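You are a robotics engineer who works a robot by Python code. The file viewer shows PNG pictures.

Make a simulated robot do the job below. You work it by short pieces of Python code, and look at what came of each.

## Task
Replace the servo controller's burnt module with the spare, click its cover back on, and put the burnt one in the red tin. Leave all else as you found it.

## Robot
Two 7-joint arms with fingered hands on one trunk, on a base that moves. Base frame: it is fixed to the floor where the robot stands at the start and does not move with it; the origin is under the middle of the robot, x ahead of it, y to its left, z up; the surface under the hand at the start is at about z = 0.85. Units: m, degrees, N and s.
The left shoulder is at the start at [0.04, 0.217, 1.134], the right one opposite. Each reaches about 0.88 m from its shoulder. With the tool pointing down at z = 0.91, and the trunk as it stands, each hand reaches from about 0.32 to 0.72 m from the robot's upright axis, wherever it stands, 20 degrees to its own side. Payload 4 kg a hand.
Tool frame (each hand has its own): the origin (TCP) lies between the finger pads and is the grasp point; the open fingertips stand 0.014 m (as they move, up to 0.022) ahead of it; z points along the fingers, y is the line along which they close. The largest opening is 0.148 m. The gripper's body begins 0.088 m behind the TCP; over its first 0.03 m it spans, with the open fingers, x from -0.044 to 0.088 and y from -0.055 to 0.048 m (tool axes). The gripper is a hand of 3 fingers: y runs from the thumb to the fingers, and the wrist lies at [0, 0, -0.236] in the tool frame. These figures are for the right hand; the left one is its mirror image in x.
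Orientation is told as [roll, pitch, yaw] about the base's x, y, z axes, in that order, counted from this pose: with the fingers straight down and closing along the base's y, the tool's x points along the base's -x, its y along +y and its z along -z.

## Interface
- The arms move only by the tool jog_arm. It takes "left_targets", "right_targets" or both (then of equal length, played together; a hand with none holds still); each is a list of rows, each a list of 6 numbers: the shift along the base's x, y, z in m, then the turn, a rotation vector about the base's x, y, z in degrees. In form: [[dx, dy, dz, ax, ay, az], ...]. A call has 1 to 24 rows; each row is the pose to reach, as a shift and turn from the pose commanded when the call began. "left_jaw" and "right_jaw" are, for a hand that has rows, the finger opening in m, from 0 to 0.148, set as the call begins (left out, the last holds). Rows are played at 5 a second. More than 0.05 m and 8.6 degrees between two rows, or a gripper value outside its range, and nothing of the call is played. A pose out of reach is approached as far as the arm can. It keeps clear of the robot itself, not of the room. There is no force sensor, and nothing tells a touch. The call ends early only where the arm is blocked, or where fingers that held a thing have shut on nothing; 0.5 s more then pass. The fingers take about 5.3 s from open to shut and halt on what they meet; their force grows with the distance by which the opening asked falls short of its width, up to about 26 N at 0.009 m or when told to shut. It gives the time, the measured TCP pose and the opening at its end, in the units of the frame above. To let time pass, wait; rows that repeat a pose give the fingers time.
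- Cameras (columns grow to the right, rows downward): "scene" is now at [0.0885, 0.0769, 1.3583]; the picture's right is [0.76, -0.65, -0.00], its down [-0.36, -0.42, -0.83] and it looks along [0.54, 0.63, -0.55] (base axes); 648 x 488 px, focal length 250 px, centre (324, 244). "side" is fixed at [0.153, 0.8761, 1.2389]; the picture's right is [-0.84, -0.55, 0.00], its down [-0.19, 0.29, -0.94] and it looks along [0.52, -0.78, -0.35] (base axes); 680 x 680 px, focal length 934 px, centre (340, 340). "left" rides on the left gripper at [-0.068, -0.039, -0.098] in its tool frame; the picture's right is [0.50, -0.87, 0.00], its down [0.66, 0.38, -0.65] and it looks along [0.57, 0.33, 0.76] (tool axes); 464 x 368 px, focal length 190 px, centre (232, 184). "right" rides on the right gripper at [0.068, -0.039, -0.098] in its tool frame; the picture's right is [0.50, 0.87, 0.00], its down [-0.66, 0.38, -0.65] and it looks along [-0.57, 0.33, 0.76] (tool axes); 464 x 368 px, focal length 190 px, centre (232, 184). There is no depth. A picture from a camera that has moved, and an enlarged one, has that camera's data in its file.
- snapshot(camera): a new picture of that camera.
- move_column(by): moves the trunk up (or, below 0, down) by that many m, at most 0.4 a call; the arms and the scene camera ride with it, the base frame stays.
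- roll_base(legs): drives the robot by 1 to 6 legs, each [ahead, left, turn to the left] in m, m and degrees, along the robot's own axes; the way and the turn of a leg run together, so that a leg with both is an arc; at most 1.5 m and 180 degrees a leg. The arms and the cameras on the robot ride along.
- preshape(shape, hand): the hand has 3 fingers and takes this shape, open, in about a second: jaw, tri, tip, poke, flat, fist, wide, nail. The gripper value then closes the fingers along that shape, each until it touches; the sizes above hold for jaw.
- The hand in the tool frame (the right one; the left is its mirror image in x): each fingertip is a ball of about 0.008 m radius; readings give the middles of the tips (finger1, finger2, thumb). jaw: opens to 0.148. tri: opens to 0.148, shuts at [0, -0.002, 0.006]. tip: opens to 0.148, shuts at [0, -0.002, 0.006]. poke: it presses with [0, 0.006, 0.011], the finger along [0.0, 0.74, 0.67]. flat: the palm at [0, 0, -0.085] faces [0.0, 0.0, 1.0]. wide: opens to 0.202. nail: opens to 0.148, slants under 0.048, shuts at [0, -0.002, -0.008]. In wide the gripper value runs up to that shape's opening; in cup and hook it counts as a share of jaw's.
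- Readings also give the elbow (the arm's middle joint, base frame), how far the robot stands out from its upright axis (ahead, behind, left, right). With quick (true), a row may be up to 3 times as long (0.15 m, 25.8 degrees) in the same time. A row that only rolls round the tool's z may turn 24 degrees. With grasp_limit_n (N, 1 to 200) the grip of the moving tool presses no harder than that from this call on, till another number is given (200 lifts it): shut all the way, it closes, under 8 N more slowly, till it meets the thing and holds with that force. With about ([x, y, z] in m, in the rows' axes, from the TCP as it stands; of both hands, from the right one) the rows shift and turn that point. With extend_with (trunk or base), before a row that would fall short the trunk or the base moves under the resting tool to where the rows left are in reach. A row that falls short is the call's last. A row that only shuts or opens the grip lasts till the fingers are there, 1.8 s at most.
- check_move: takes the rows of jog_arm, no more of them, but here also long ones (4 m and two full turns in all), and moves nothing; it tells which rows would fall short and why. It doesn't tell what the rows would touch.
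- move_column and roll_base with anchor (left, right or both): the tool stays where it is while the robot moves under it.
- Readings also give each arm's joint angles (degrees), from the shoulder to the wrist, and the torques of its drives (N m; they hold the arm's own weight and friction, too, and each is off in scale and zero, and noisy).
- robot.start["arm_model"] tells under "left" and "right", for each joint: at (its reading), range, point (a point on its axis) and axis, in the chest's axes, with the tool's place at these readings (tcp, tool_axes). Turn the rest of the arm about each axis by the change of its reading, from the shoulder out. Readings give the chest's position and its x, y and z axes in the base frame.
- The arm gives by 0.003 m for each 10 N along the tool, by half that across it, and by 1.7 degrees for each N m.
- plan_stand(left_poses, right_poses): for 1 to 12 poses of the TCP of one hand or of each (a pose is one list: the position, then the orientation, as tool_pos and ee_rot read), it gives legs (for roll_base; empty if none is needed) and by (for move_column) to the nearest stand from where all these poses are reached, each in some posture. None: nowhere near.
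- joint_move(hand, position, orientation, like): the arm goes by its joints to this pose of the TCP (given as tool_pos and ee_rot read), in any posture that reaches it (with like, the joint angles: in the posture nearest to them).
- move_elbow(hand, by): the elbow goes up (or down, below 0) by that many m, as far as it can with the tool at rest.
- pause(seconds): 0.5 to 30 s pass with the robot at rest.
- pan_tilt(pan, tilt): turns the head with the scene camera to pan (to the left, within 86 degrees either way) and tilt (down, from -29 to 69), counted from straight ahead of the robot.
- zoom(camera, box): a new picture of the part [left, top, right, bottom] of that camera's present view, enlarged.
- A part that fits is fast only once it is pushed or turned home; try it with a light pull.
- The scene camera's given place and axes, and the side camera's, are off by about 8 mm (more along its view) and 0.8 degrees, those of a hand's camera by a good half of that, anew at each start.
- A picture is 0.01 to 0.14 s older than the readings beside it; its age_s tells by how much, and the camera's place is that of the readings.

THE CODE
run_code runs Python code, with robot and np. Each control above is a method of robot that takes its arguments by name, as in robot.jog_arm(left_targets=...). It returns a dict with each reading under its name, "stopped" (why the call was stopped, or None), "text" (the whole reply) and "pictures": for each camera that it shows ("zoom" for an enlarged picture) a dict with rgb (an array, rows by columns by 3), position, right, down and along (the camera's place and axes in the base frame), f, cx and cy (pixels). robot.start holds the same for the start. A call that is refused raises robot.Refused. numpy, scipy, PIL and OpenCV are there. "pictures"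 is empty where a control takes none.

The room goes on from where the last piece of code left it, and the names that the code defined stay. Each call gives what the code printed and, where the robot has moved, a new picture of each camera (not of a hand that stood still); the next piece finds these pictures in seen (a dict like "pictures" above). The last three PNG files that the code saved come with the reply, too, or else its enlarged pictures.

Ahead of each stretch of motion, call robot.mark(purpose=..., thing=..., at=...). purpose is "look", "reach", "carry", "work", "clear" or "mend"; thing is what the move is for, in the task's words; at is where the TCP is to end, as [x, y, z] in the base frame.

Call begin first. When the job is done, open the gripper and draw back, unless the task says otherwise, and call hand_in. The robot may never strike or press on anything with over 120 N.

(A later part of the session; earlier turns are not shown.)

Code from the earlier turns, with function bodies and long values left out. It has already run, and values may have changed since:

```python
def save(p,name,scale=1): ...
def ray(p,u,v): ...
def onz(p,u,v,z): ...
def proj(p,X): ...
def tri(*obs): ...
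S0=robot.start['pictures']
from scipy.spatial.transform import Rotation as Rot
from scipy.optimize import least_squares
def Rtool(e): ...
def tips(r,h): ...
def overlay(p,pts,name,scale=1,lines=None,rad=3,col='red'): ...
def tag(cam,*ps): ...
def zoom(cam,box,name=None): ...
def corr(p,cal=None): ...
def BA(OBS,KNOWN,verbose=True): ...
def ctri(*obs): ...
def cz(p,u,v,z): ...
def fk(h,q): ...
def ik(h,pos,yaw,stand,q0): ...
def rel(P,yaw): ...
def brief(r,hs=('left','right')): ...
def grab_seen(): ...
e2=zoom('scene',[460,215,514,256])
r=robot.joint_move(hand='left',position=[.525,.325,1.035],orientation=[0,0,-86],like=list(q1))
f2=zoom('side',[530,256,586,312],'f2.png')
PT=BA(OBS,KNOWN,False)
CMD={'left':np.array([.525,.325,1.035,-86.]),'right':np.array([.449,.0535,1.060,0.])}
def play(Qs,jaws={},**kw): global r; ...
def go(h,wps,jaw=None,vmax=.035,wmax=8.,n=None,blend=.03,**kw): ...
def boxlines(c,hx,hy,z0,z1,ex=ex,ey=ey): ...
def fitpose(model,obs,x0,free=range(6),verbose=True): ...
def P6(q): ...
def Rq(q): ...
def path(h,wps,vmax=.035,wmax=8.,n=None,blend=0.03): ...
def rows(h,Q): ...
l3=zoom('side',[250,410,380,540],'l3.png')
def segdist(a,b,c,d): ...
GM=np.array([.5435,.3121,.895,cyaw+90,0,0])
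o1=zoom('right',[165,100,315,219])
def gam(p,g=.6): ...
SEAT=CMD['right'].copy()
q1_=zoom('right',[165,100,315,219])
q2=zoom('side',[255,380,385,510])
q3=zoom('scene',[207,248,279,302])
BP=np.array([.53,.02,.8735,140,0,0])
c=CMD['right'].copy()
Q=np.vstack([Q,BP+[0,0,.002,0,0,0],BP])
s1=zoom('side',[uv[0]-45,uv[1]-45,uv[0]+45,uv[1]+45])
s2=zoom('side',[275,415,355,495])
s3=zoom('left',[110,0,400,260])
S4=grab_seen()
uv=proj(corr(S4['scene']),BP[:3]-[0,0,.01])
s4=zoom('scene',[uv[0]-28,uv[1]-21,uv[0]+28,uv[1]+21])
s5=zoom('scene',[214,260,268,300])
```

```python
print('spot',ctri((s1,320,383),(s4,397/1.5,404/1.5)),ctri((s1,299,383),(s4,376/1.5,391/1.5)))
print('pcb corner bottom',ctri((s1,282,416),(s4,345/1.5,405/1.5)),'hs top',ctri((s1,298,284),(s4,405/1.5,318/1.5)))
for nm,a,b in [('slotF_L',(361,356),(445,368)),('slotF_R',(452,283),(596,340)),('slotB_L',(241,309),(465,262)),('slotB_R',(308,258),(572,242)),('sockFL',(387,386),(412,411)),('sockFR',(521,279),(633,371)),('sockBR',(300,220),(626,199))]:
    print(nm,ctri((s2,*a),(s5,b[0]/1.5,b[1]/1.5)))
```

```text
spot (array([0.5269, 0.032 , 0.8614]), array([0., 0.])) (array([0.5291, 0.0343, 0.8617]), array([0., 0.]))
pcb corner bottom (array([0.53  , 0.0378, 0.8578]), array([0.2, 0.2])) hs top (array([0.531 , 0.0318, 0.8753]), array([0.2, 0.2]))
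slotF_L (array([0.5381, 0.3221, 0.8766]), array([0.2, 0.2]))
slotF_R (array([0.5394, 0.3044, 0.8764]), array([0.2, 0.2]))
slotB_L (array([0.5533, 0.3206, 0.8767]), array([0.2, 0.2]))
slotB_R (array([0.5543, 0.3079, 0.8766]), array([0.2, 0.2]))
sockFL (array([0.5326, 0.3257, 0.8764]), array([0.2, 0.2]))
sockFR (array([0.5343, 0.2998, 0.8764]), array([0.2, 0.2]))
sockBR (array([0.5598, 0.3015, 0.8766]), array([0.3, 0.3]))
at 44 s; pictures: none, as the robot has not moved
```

```python
BP=CMD['right']+[0,0,-.0016,0,0,0]
robot.mark(purpose='carry',thing='burnt module',at=list(map(float,BP[:3])))
go('right',[BP],n=1);brief(r,['right'])
robot.mark(purpose='clear',thing='burnt module',at=list(map(float,BP[:3])))
go('right',[BP],n=1,jaw=.036);brief(r,['right'])
rB=r
t1=zoom('right',[165,100,315,219]);save(gam(t1),'t1.png',2)
SP=np.mean([PT[k] for k in('hsFL','hsFR','hsNL','hsNR')],0)
d=PT['pcbNL']-PT['pcbNR']+PT['hsFL']-PT['hsFR']+PT['hsNL']-PT['hsNR'];d2=PT['pcbFL']-PT['pcbNL']+PT['hsFL']-PT['hsNL']+PT['hsFR']-PT['hsNR']
sa=(np.degrees(np.arctan2(d[1],d[0]))-90+np.degrees(np.arctan2(d2[1],d2[0])))/2
syaw=sa+270;sd=np.array([np.cos(np.radians(sa)),np.sin(np.radians(sa)),0])
GS=np.array([*(SP+sd*.0022),syaw,0,0]);print(SP,sa,GS)
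if r['right_finger_gap']>.03:
    robot.mark(purpose='reach',thing='spare module',at=list(map(float,GS[:3])))
    Q=path('right',[BP+[0,0,.06,0,0,0],GS+[0,0,.07,0,0,0],GS+[0,0,.028,0,0,0]],vmax=.03,blend=.03);print(len(Q))
    play({'right':Q});brief(r,['right'])
    rS=r
    t2=zoom('right',[165,85,315,204]);save(gam(t2,.8),'t2.png',2)
    t3=zoom('side',[520,235,600,315]);save(gam(t3,.8),'t3.png')
```

```text
t 44.5 stopped None
right [0.5295, 0.0176, 0.8754] [0.1, 0.3, 139.9] gap 0.016 tips [[0.0124, 0.008, 0.0064], [-0.0127, 0.0078, 0.005], [-0.0001, -0.0148, 0.0045]]
   q [101.8, 39.8, -109.9, 120.7, -115.2, 89.5, 3.0] tau [11.22, -1.03, 5.0, -0.92, -0.29, -0.35, -0.01] elbow [0.4442, -0.2407, 1.1849]
base [0.1099, 0.1905, -0.3] chest [0.1147, 0.1904, 1.1328]
t 45.6 stopped None
right [0.5284, 0.0194, 0.871] [0.2, 0.3, 140.0] gap 0.0375 tips [[0.0225, 0.0137, 0.0064], [-0.0242, 0.014, 0.0055], [-0.0003, -0.0263, 0.0069]]
   q [101.4, 39.7, -110.0, 120.7, -115.5, 89.2, 3.3] tau [14.41, 0.52, 6.2, -0.33, -0.28, -0.02, -0.04] elbow [0.4438, -0.2362, 1.1837]
base [0.1099, 0.1905, -0.3] chest [0.1155, 0.1904, 1.1327]
[ 0.565  -0.2907  0.8741] -48.0551994304064 [  0.5665  -0.2923   0.8741 221.9448   0.       0.    ]
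15
t 49.9 stopped None
right [0.5662, -0.2926, 0.902] [-0.2, 0.2, -138.2] gap 0.0378 tips [[0.0225, 0.0137, 0.0064], [-0.0226, 0.0131, 0.0062], [-0.0003, -0.0263, 0.0069]]
   q [116.3, 69.3, -124.8, 93.0, -109.9, 95.0, -140.3] tau [11.29, -5.24, 6.69, -0.87, -0.23, 0.12, -0.06] elbow [0.2955, -0.3598, 1.1869]
base [0.1099, 0.1905, -0.3] chest [0.1149, 0.1904, 1.1329]
at 50 s; pictures: scene, right, side, t1.png, t2.png, t3.png
```

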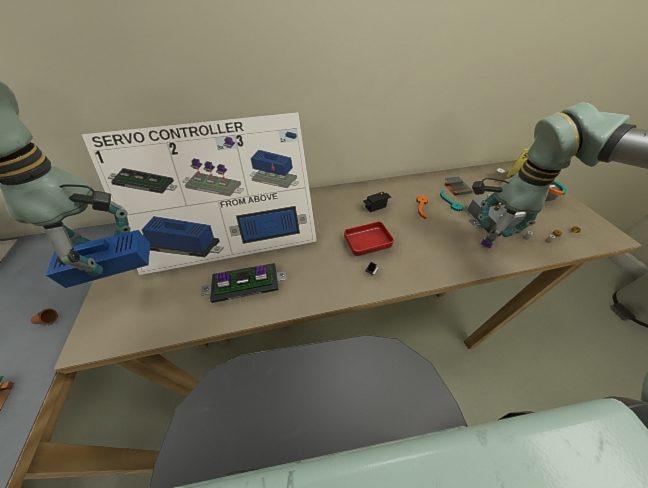

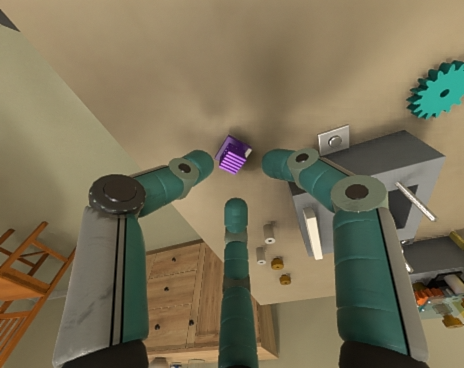

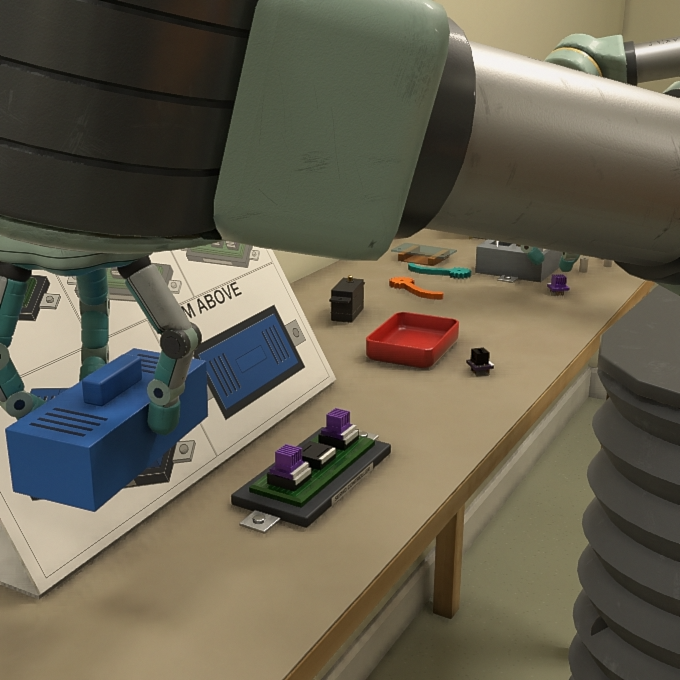

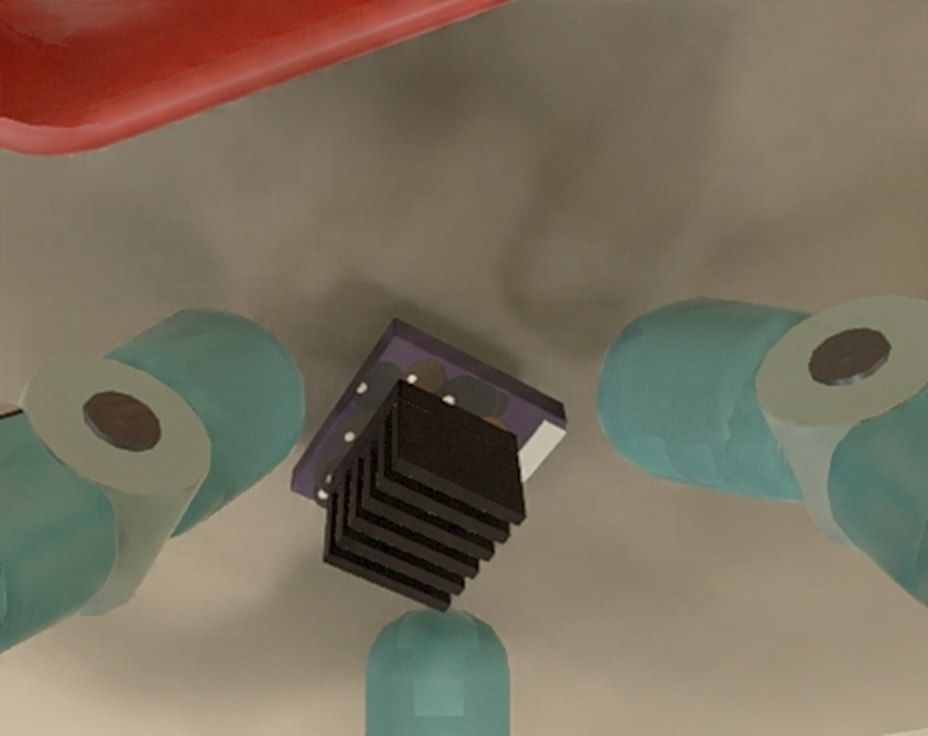

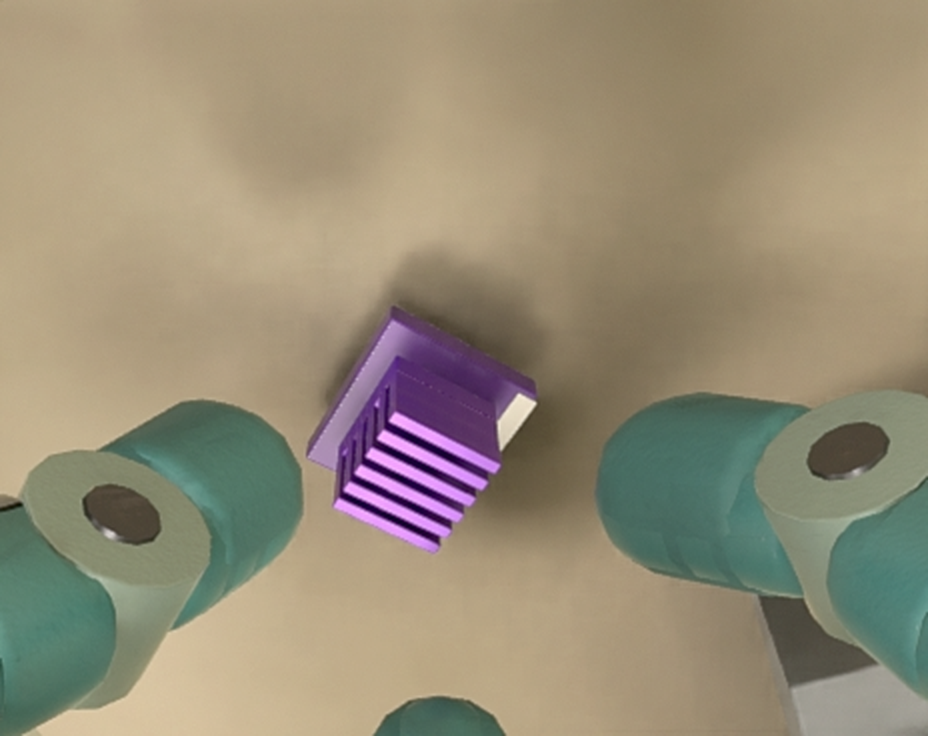

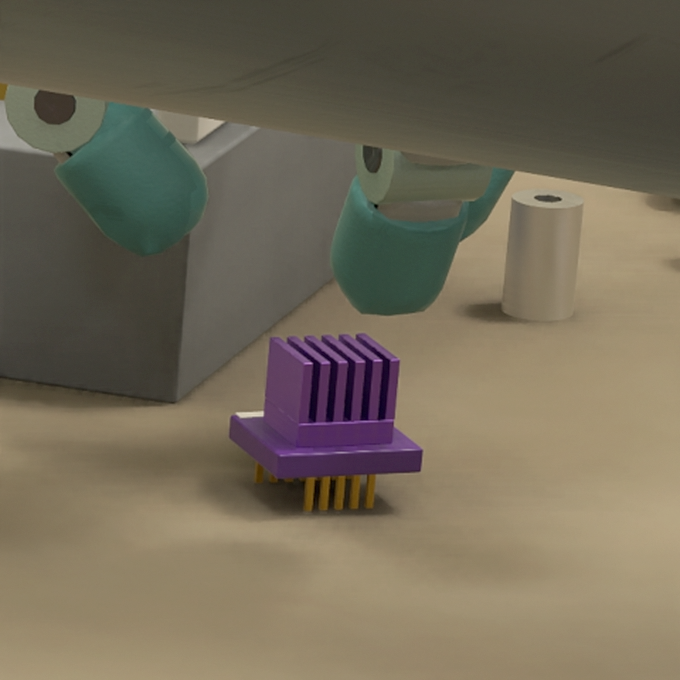

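```python
def modmodel(hx=.0075,hy=.008,h=.014,px=.011,py=.012,t=.004,ox=0.):
    m={}
    for n,(a,b) in dict(FL=(-1,1),FR=(-1,-1),BL=(1,1),BR=(1,-1)).items():
        m['h'+n]=[a*hx,b*hy,0];m['f'+n]=[a*hx,b*hy,-h];m['p'+n]=[a*px+ox,b*py,-h];m['b'+n]=[a*px+ox,b*py,-h-t]
    return m
MM=modmodel()
def handview(p):
    # right hand camera in a frame at the TCP: x toward the thumb, z up
    A=Rtool([0,0,90]);q=dict(p)
    al=np.array([-.5670,.3266,.7562]);rt=np.array([.4992,.8665,0]);dn=np.cross(al,rt)
    q['position']=A@np.array([.0684,-.0394,-.0985]);q['right']=A@rt;q['down']=A@dn;q['along']=A@al
    return q
def O(p,s,**k): return [(n,p,u/s,v/s) for n,(u,v) in k.items()]
o_t2=O(handview(t2),2,hBR=(396,411),hFR=(501,466),hFL=(436,553),hBL=(333,506),pBR=(392,317),pFR=(537,401),pBL=(307,456),bBR=(393,306),bFR=(535,383))
o_t1=O(handview(t1),2,hBR=(397,457),hFR=(526,518),hFL=(445,612),hBL=(323,558),pBR=(393,335),pFR=(566,430),pBL=(290,487),bBR=(394,318),bFR=(563,407))
o_q1=O(handview(q1_),2,hFR=(517,510),hFL=(447,595),hBL=(329,551),pBR=(390,325),bBR=(392,309))
o_o1=O(handview(o1),2,hFR=(509,495),hFL=(432,586),hBL=(312,535),hBR=(381,437),pBR=(381,317),pFR=(551,408),bBR=(383,301))
o_o1r=O(handview(o1),2,hBR=(630,85),hFR=(773,177),hFL=(656,315),hBL=(519,241),pFR=(803,98),pBL=(462,190))
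for o in (o_t2,o_t1,o_q1,o_o1,o_o1r):
    fitpose(MM,o,[0,0,0,0,0,0],free=[0,1,2,5])
fitpose(MM,o_t2,[0,0,0,0,0,0])
```

```text
fit [-0.0006  0.0042 -0.0304  0.      0.     -0.9072] res mm [ 0.3  0.3  0.2  0.2 -0.1  0.1  0.3  0.   0.1  0.2 -0.2 -0.5 -0.3 -0.1
 -0.  -0.2 -0.2 -0.1]
fit [ 0.0006  0.0011  0.0006  0.      0.     -1.3948] res mm [ 0.5  0.2  0.1  0.2 -0.2  0.   0.1  0.2  0.1  0.2 -0.2 -0.5 -0.2  0.
  0.1 -0.1 -0.2 -0.3]
fit [ 0.0002  0.0018 -0.0024  0.      0.      0.224 ] res mm [ 0.6 -0.6 -0.3  0.3 -0.3 -0.2  0.   0.4 -0.1  0.1]
fit [ 0.0017  0.002  -0.0034  0.      0.     -1.091 ] res mm [ 0.1  0.  -0.2  0.2  0.1  0.2  0.6 -0.1 -0.1  0.1 -0.4 -0.3 -0.2 -0.2]
fit [ 0.002  -0.0394 -0.0025  0.      0.     -0.6516] res mm [ 0.3  0.2  0.1  0.  -0.   0.2  0.2  0.1 -0.4 -0.3 -0.2 -0.2]
fit [-0.0003  0.0041 -0.0303  0.4108  2.1379 -0.0547] res mm [-0.   0.  -0.   0.  -0.2  0.1  0.1 -0.1  0.   0.2 -0.  -0.3 -0.   0.1
  0.1 -0.1  0.   0.1]
at 50 s; pictures: none, as the robot has not moved
```

```python
o_sp=O(f2,1,hFR=(265,228),hFL=(400,222),hBR=(313,264),hBL=(449,259),pBR=(277,393),pBL=(482,386),pFR=(208,338),bBR=(275,427),bBL=(480,419),bFR=(206,369),fBR=(304,381),fBL=(439,376))+O(e2,1,hFR=(332,251),hFL=(411,285),hBR=(305,294),hBL=(386,330),pBR=(254,334),pBL=(372,388),pFR=(288,276),bBR=(248,345),bBL=(366,399))
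o_left=O(s2,1,hFL=(137,351),hFR=(225,282),hBR=(91,246),fFL=(136,481),pFL=(155,514),pFR=(286,408),bFL=(154,549),bFR=(286,440))+O(l3,1,hBL=(131,217),pBL=(103,303),bBL=(103,328),fBL=(132,300))+O(s5,1.5,hBL=(66,236),hBR=(207,212),hFL=(61,340),hFR=(205,316),fFR=(236,383),fFL=(96,405),pBR=(275,254))
sets=[(o_t2,[0,0,-.03,0]),(o_t1,[0,0,0,0]),(o_o1,[0,0,0,0]),(o_o1r,[0,-.04,0,0]),(o_sp,[*SP,132]),(o_left,[.543,.354,.8945,3.8])]
def jf(x):
    m=modmodel(*x[:7]);out=[]
    for i,(obs,_) in enumerate(sets):
        y=x[7+4*i:11+4*i];R=Rot.from_euler('z',y[3],degrees=True).as_matrix()
        for n,p,u,v in obs:
            q=corr(p);X=y[:3]+R@m[n];out+=list((proj(q,X)-[u,v])*((X-q['position'])@q['along'])/q['f']*1000)
    return np.array(out)
x0_=np.r_[.0075,.008,.014,.011,.012,.004,0,np.concatenate([s[1] for s in sets])]
s=least_squares(jf,x0_,x_scale=np.r_[[.001]*7,[.001,.001,.001,1]*len(sets)])
print(s.x[:7]*1000,'\n',s.x[7:].reshape(-1,4),np.std(s.fun))
DIM=s.x[:7].copy();MM=modmodel(*DIM)
for o in (o_t2,o_q1,o_t1): fitpose(MM,o,[0,0,0,0,0,0])
fitpose(MM,o_q1[1:],[0,0,0,0,0,0],free=[0,1,2,5])
uv=proj(corr(grab_seen()['scene']),SP+[0,0,.01])
t4=zoom('scene',[uv[0]-28,uv[1]-21,uv[0]+28,uv[1]+21]);overlay(corr(gam(t4,.8)),list(tips(r,'right'))+[PT[k] for k in('hsFL','hsFR','hsNL','hsNR')],'t4.png',1.5)
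overlay(corr(gam(t3,.8)),list(tips(r,'right'))+[PT[k] for k in('hsFL','hsFR','hsNL','hsNR')],'t3.png')
```

```text
[ 7.5847  7.9086 13.7339 11.0497 11.8424  3.7898 -0.6065] 
 [[  0.0001   0.0034  -0.0293  -0.4667]
 [  0.0013   0.0003   0.0014  -0.9765]
 [  0.0023   0.0012  -0.0025  -0.54  ]
 [  0.0025  -0.0396  -0.0019  -0.469 ]
 [  0.565   -0.2908   0.8741 131.3516]
 [  0.544    0.3536   0.8947   3.6586]] 0.20611910200293942
fit [ 0.0001  0.0034 -0.0293  0.1839 -0.2127 -0.6026] res mm [-0.1  0.1  0.1 -0.  -0.1 -0.1 -0.  -0.2  0.1  0.4  0.1 -0.3 -0.2  0.1
 -0.  -0.   0.1  0.1]
fit [ 0.0014  0.0006 -0.0003 -6.5674  2.2046  4.3464] res mm [ 0.3 -0.1  0.3  0.  -0.5 -0.3 -0.1  0.5  0.1 -0.1]
fit [ 0.0013  0.0003  0.0014  0.2376 -0.1717 -1.1233] res mm [ 0.1 -0.  -0.  -0.1 -0.2 -0.1 -0.2  0.   0.2  0.3  0.1 -0.3 -0.1  0.2
  0.1  0.1  0.1 -0. ]
fit [ 0.0011 -0.0001 -0.0004  0.      0.      1.7074] res mm [ 0.3  0.1 -0.3 -0.3  0.1  0.3 -0.1 -0.1]
at 50 s; pictures: t4.png, t3.png
```

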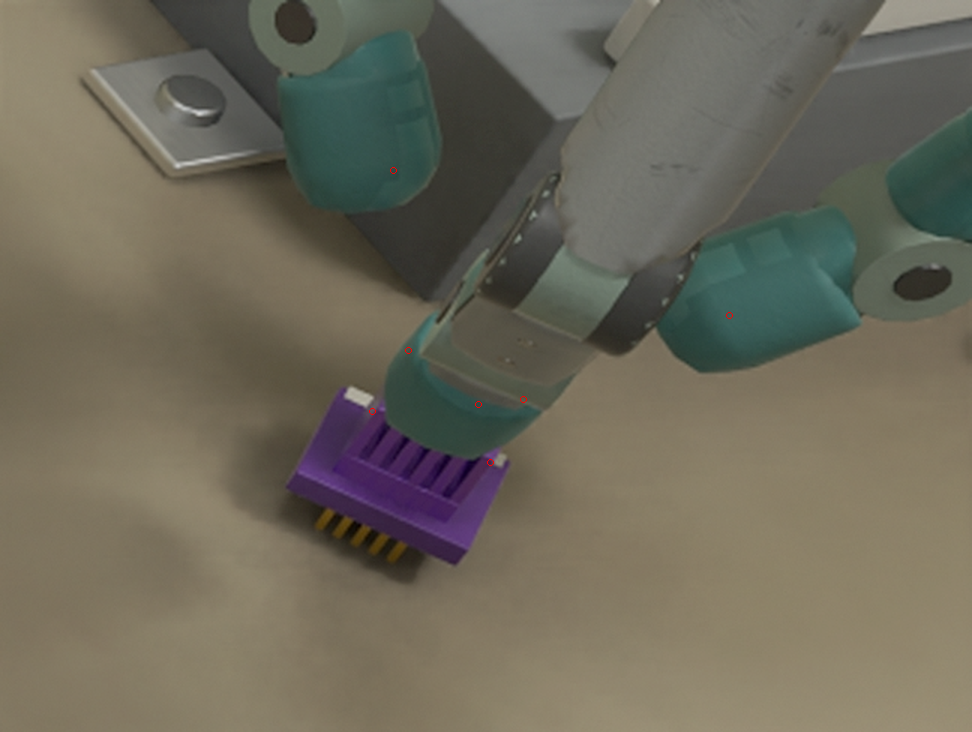

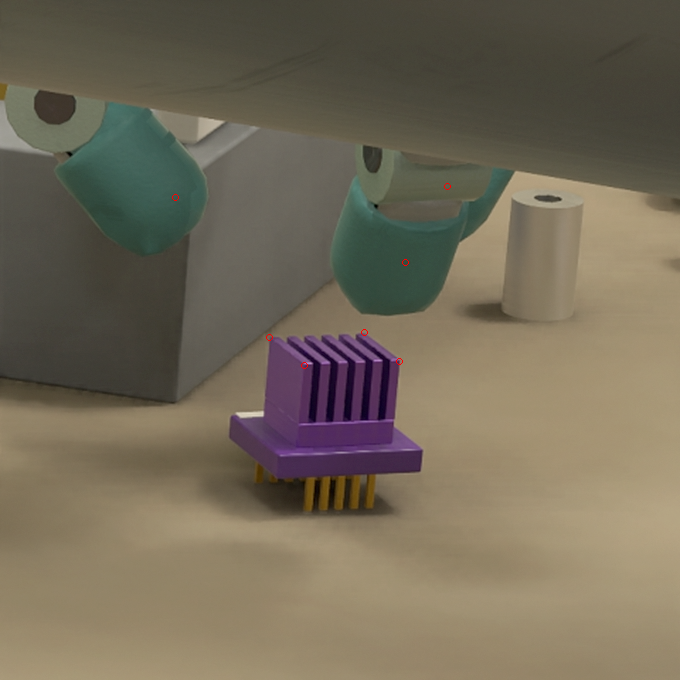

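```python
Rh=Rot.from_euler('z',CMD['right'][3]-90,degrees=True)
GS=CMD['right']+np.r_[Rh.apply([-.0015,.0028,-.0275]),0,0,0]
robot.mark(purpose='reach',thing='spare module',at=list(map(float,GS[:3])))
go('right',[GS+[0,0,.014,0,0,0],GS],vmax=.01,blend=.006);brief(r,['right'])
u1=zoom('right',[165,100,315,219])
def modlines(x,m=None):
    m=m or MM;R=Rot.from_euler('xyz',x[3:],degrees=True).as_matrix();W={k:np.array(x[:3])+R@v for k,v in m.items()};c=['FL','FR','BR','BL']
    return [(W[l+c[i]],W[l+c[(i+1)%4]]) for l in 'hp' for i in range(4)]
overlay(corr(handview(gam(u1,.8))),[],'u1.png',2,modlines([.0016,.0006,-.0018,0,0,-.5]))
u2=zoom('side',[520,235,600,315]);save(gam(u2,.8),'u2.png')
```

```text
t 51.3 stopped None
right [0.5642, -0.2963, 0.8754] [-0.2, 0.2, -138.2] gap 0.0378 tips [[0.0225, 0.0137, 0.0064], [-0.0226, 0.0131, 0.0062], [-0.0003, -0.0263, 0.0069]]
   q [112.3, 69.6, -124.4, 92.6, -109.5, 90.7, -138.8] tau [10.57, -4.46, 6.58, -0.96, -0.17, -0.11, -0.03] elbow [0.2958, -0.3571, 1.1761]
base [0.1099, 0.1905, -0.3] chest [0.115, 0.1904, 1.1329]
at 51 s; pictures: scene, right, side, u1.png, u2.png
```

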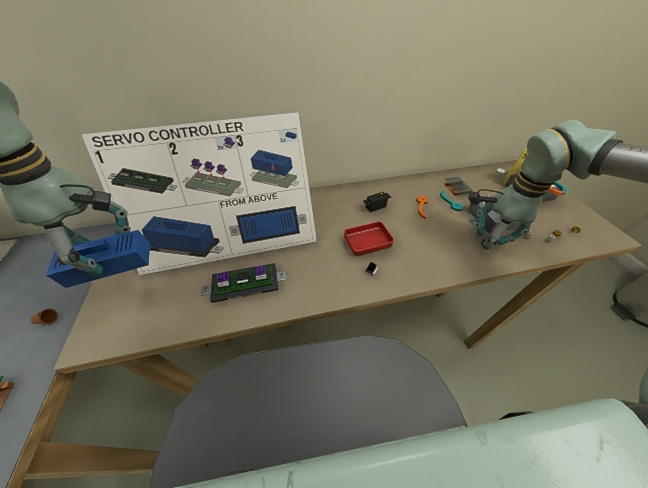

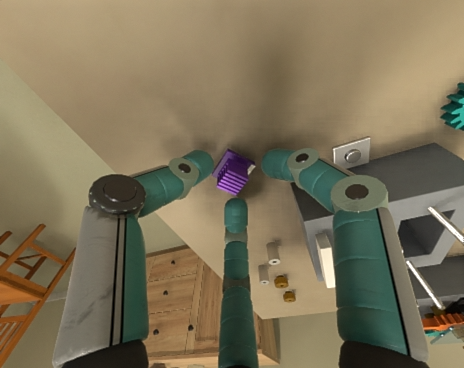

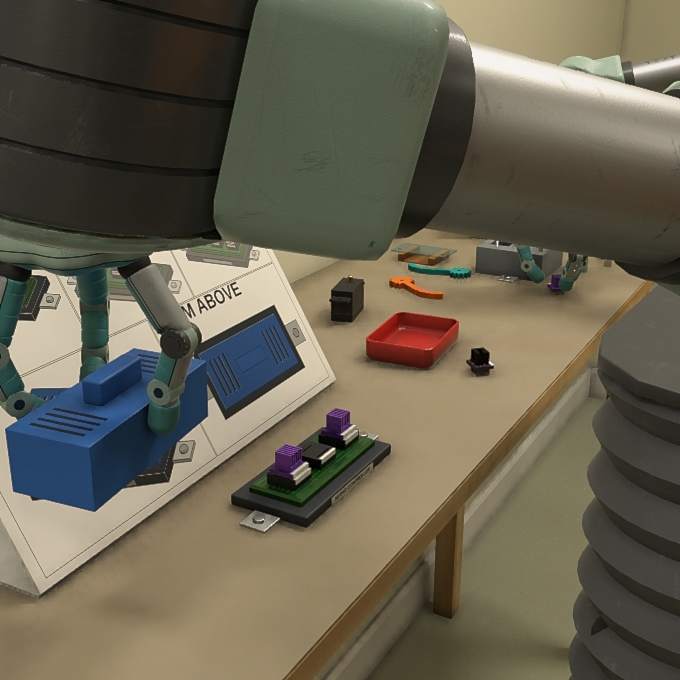

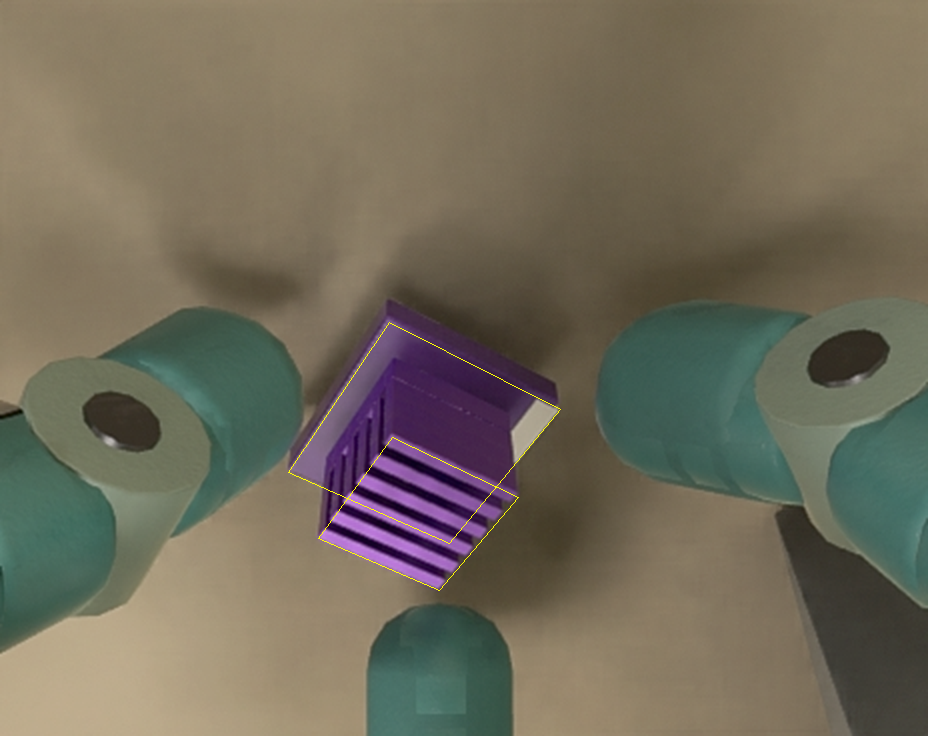

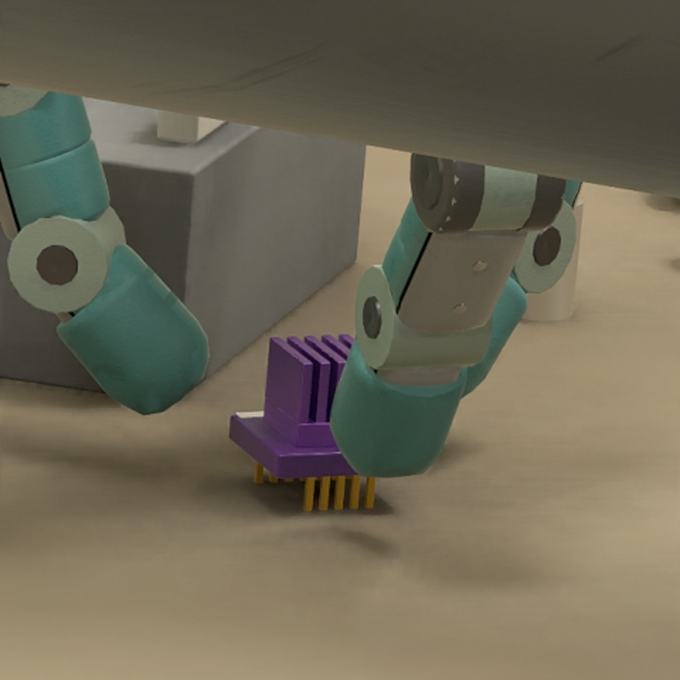

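```python
go('right',[GS+[0,0,-.0005,0,0,0]],jaw=0.0,n=1,grasp_limit_n=14);brief(r,['right'])
v1=zoom('right',[165,100,315,219]);overlay(corr(handview(gam(v1,.8))),[],'v1.png',2,modlines([.0016,.0006,-.0018,0,0,-.5]))
v2=zoom('side',[520,235,600,315]);save(gam(v2,.8),'v2.png')
```

```text
t 52.8 stopped None
right [0.5654, -0.2955, 0.8746] [-0.2, 0.2, -138.2] gap 0.0165 tips [[0.0133, 0.0088, 0.006], [-0.0153, 0.0078, 0.0059], [-0.0002, -0.0119, 0.0038]]
   q [112.2, 69.6, -124.4, 92.5, -109.5, 90.5, -138.8] tau [10.74, -4.5, 6.49, -0.79, -0.17, 0.0, -0.07] elbow [0.2962, -0.3607, 1.1748]
base [0.1099, 0.1905, -0.3] chest [0.115, 0.1904, 1.1329]
at 53 s; pictures: scene, right, side, v1.png, v2.png
```

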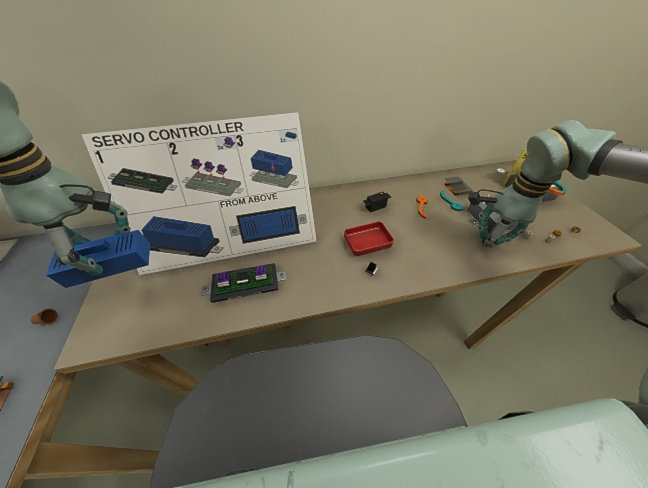

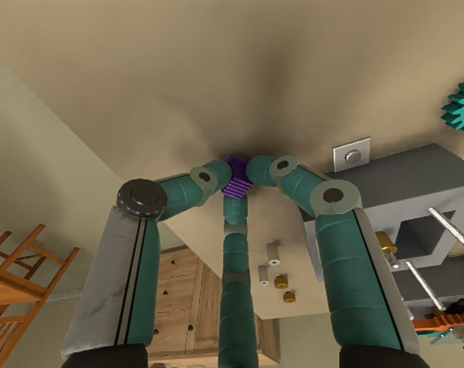

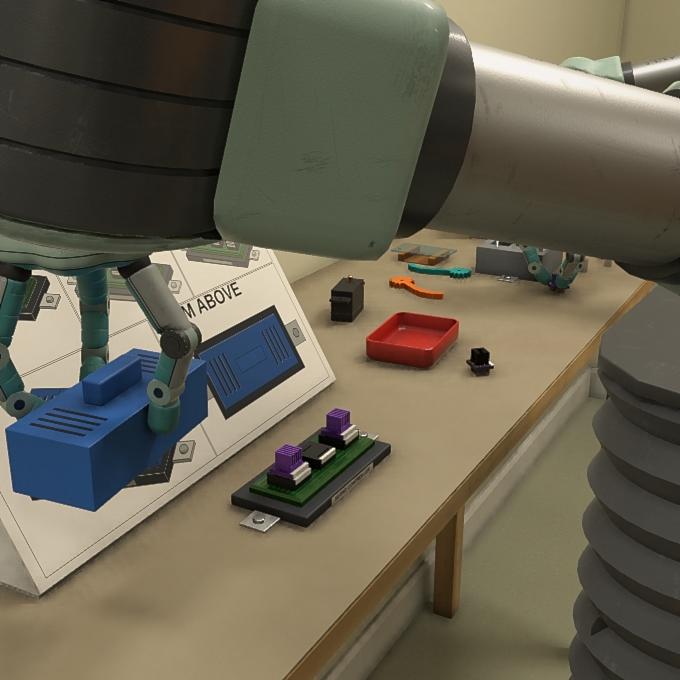

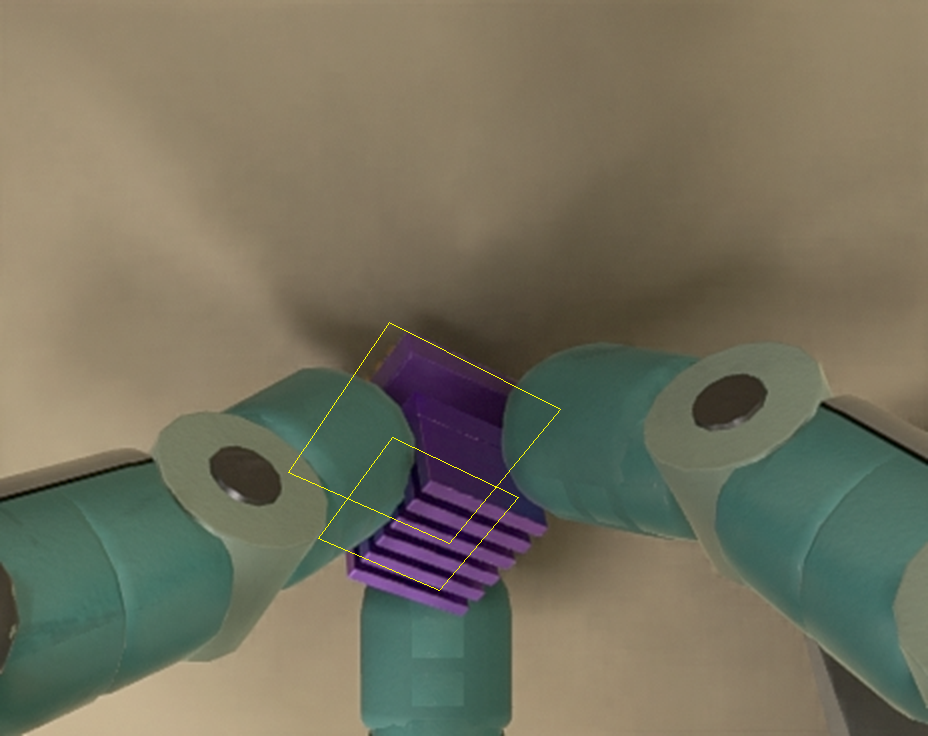

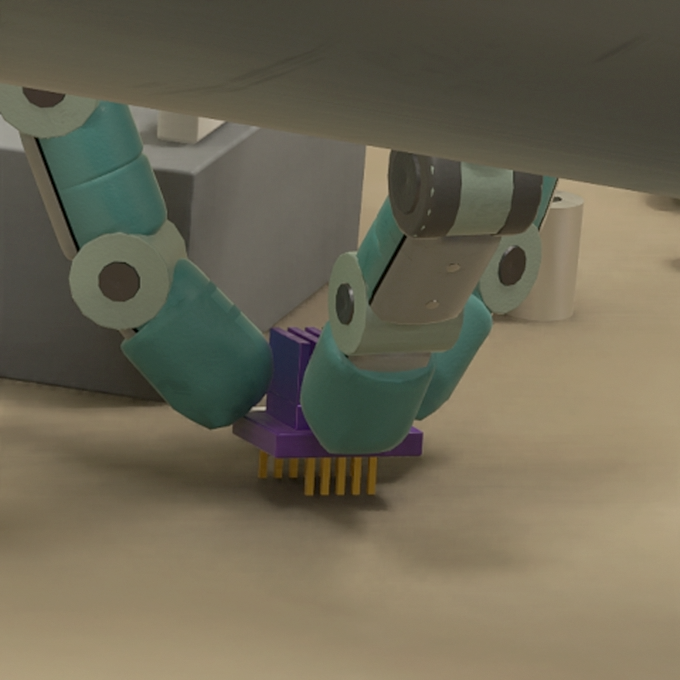

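```python
w1=zoom('right',[200,146,272,203]);save(gam(w1,.6),'w1.png',2)
o_v1=O(handview(v1),2,hBR=(429,480),hFR=(547,529),hFL=(463,616),hBL=(347,570),pBR=(408,354),bBR=(407,336),fBR=(416,396))
xin=fitpose(MM,o_v1,[0,0,0,0,0,0])
w4=zoom('scene',[uv[0]-28,uv[1]-21,uv[0]+28,uv[1]+21]);save(gam(w4,.7),'w4.png',1.5)
overlay(corr(handview(gam(w1,.6))),[],'w2.png',2,modlines(xin))
```

```text
fit [-0.0029  0.0022 -0.0006 -0.098  -6.6935 -2.4205] res mm [-0.2 -0.1 -0.1 -0.1 -0.1 -0.1  0.   0.5  0.4  0.3  0.1 -0.  -0.2 -0.3]
at 53 s; pictures: w1.png, w4.png, w2.png
```

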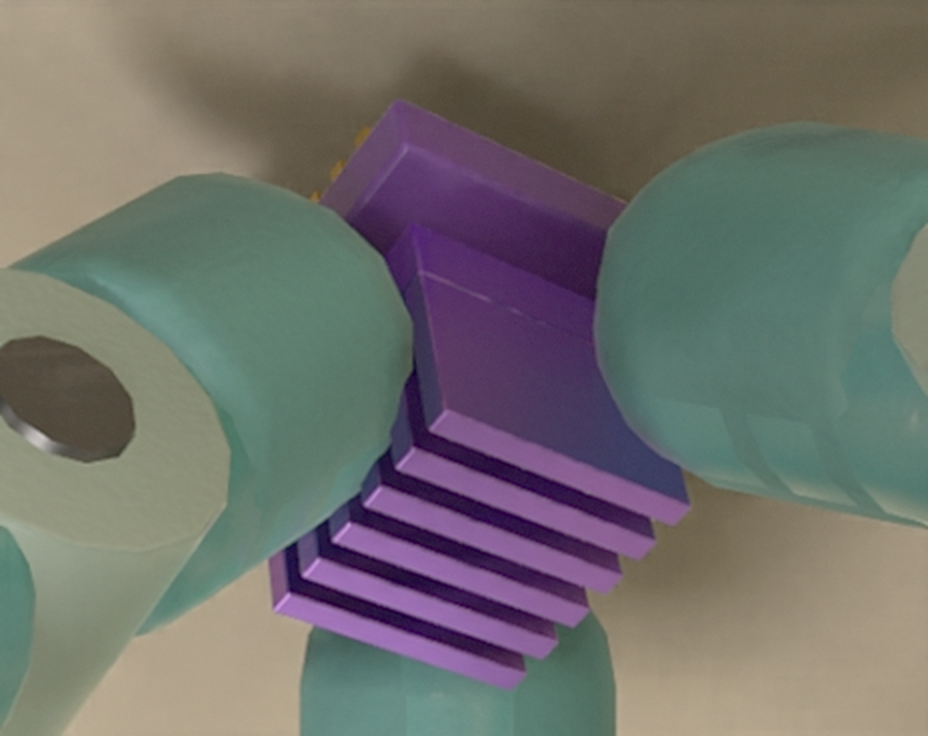

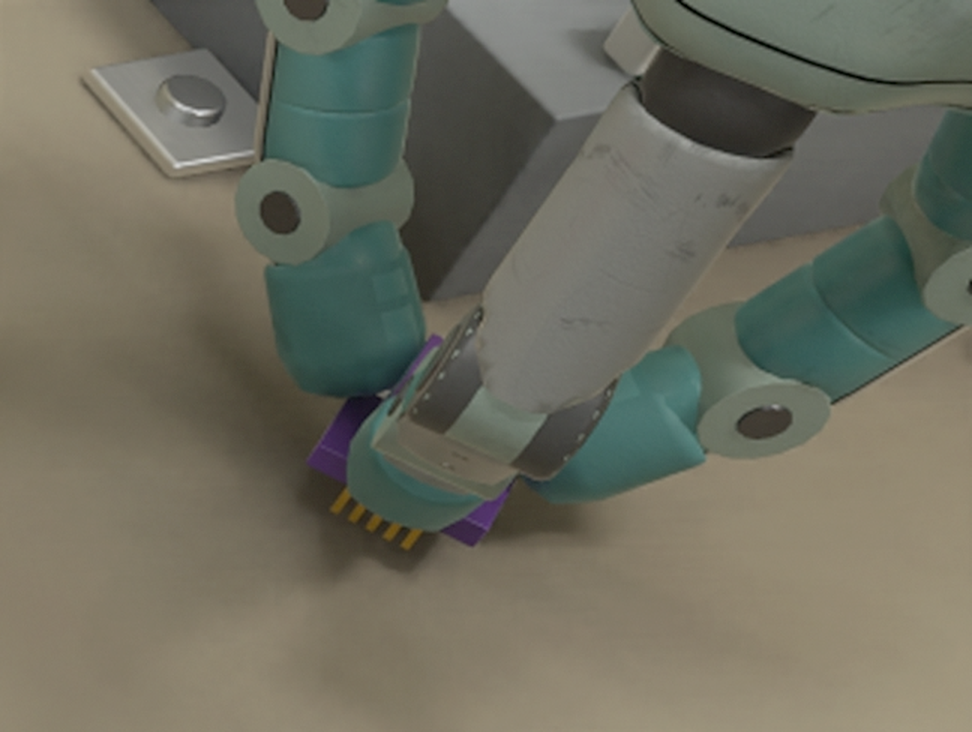

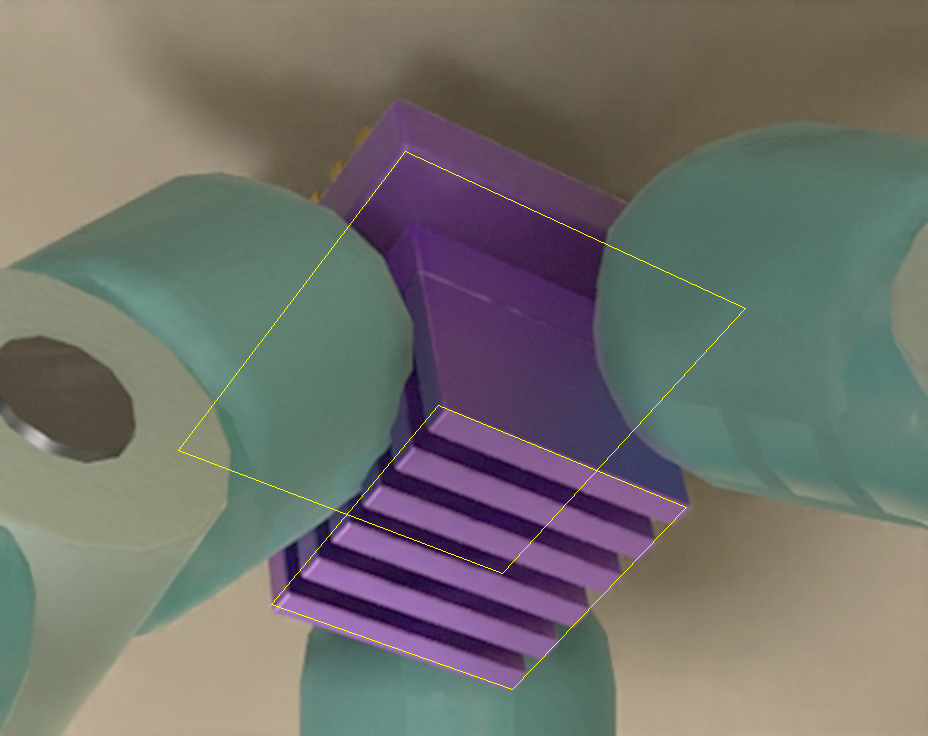

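```python
RZ90=Rot.from_euler('z',-90,degrees=True)
def Rhand(q): return Rq(q)*RZ90
def q_from(pos,Rfull,yaw_near):
    z=Rfull.apply([0,0,1]);axv=np.cross([0,0,1],z);s_=np.linalg.norm(axv)
    tv=axv/s_*np.degrees(np.arcsin(s_)) if s_>1e-9 else np.zeros(3)
    yw=(Rot.from_rotvec(tv,degrees=True).inv()*Rfull).as_rotvec(degrees=True)[2]
    yw+=360*round((yaw_near-yw)/360)
    return np.array([*pos,yw,tv[0],tv[1]])
seatP=GM[:3]+Rhand(GM).apply([.0024,.0008,-.0021]);seatR=Rhand(GM)*Rot.from_euler('z',-.5,degrees=True)
Rn=seatR*Rot.from_euler('xyz',xin[3:],degrees=True).inv()
INS=q_from(seatP-Rn.apply(xin[:3]),Rn*RZ90.inv(),94);print(INS)
robot.mark(purpose='carry',thing='spare module',at=list(map(float,INS[:3])))
c=CMD['right'].copy();U=lambda z:np.array([0,0,z,0,0,0])
Q=path('right',[c+U(.08),INS+U(.07),INS+U(.016)],vmax=.038,wmax=8.3,blend=.035);print(len(Q))
print(robot.check_move(right_targets=rows('right',Q))['text'])
play({'right':Q});brief(r)
def look3(nm):
    a=zoom('right',[192,126,282,197]);save(gam(a,.6),nm+'1.png',2)
    b=zoom('side',[275,400,355,480]);save(gam(b,.6),nm+'2.png',1.5)
    c=zoom('scene',[214,254,268,294]);save(gam(c,.6),nm+'3.png',1.5)
    return a,b,c
x1,x2,x3=look3('x');rX=r
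```

```text
[ 0.549   0.3112  0.8931 95.7709 -0.2931  6.6878]
21
every row is in reach
right fingertips at the last pose, as now bent (base frame): [[0.541, 0.295, 0.904], [0.538, 0.324, 0.904], [0.56, 0.311, 0.904]]
t 58.5 stopped None
left [0.5627, 0.5299, 1.0015] [-0.2, 0.4, -79.8] gap 0.0662 tips [[-0.0246, 0.0183, 0.0045], [0.0252, 0.0169, 0.0039], [-0.0001, -0.049, 0.0062]]
   q [116.8, 59.1, -106.7, 106.8, -112.8, 113.3, -161.0] tau [13.73, -4.79, 6.2, -1.78, 0.28, 0.08, 0.03] elbow [0.3451, 0.7063, 1.2218]
right [0.5488, 0.3107, 0.9083] [7.0, -0.2, 95.7] gap 0.0167 tips [[0.0133, 0.0088, 0.006], [-0.0153, 0.0078, 0.0059], [-0.0002, -0.0119, 0.0038]]
   q [96.6, -5.5, -96.8, 78.3, -107.6, 102.9, 44.6] tau [17.61, 2.5, 6.35, -0.94, -0.08, 0.14, -0.11] elbow [0.5127, 0.039, 1.1692]
base [0.1099, 0.1905, -0.3] chest [0.114, 0.1922, 1.131]
at 59 s; pictures: scene, right, side, x1.png, x2.png, x3.png
```

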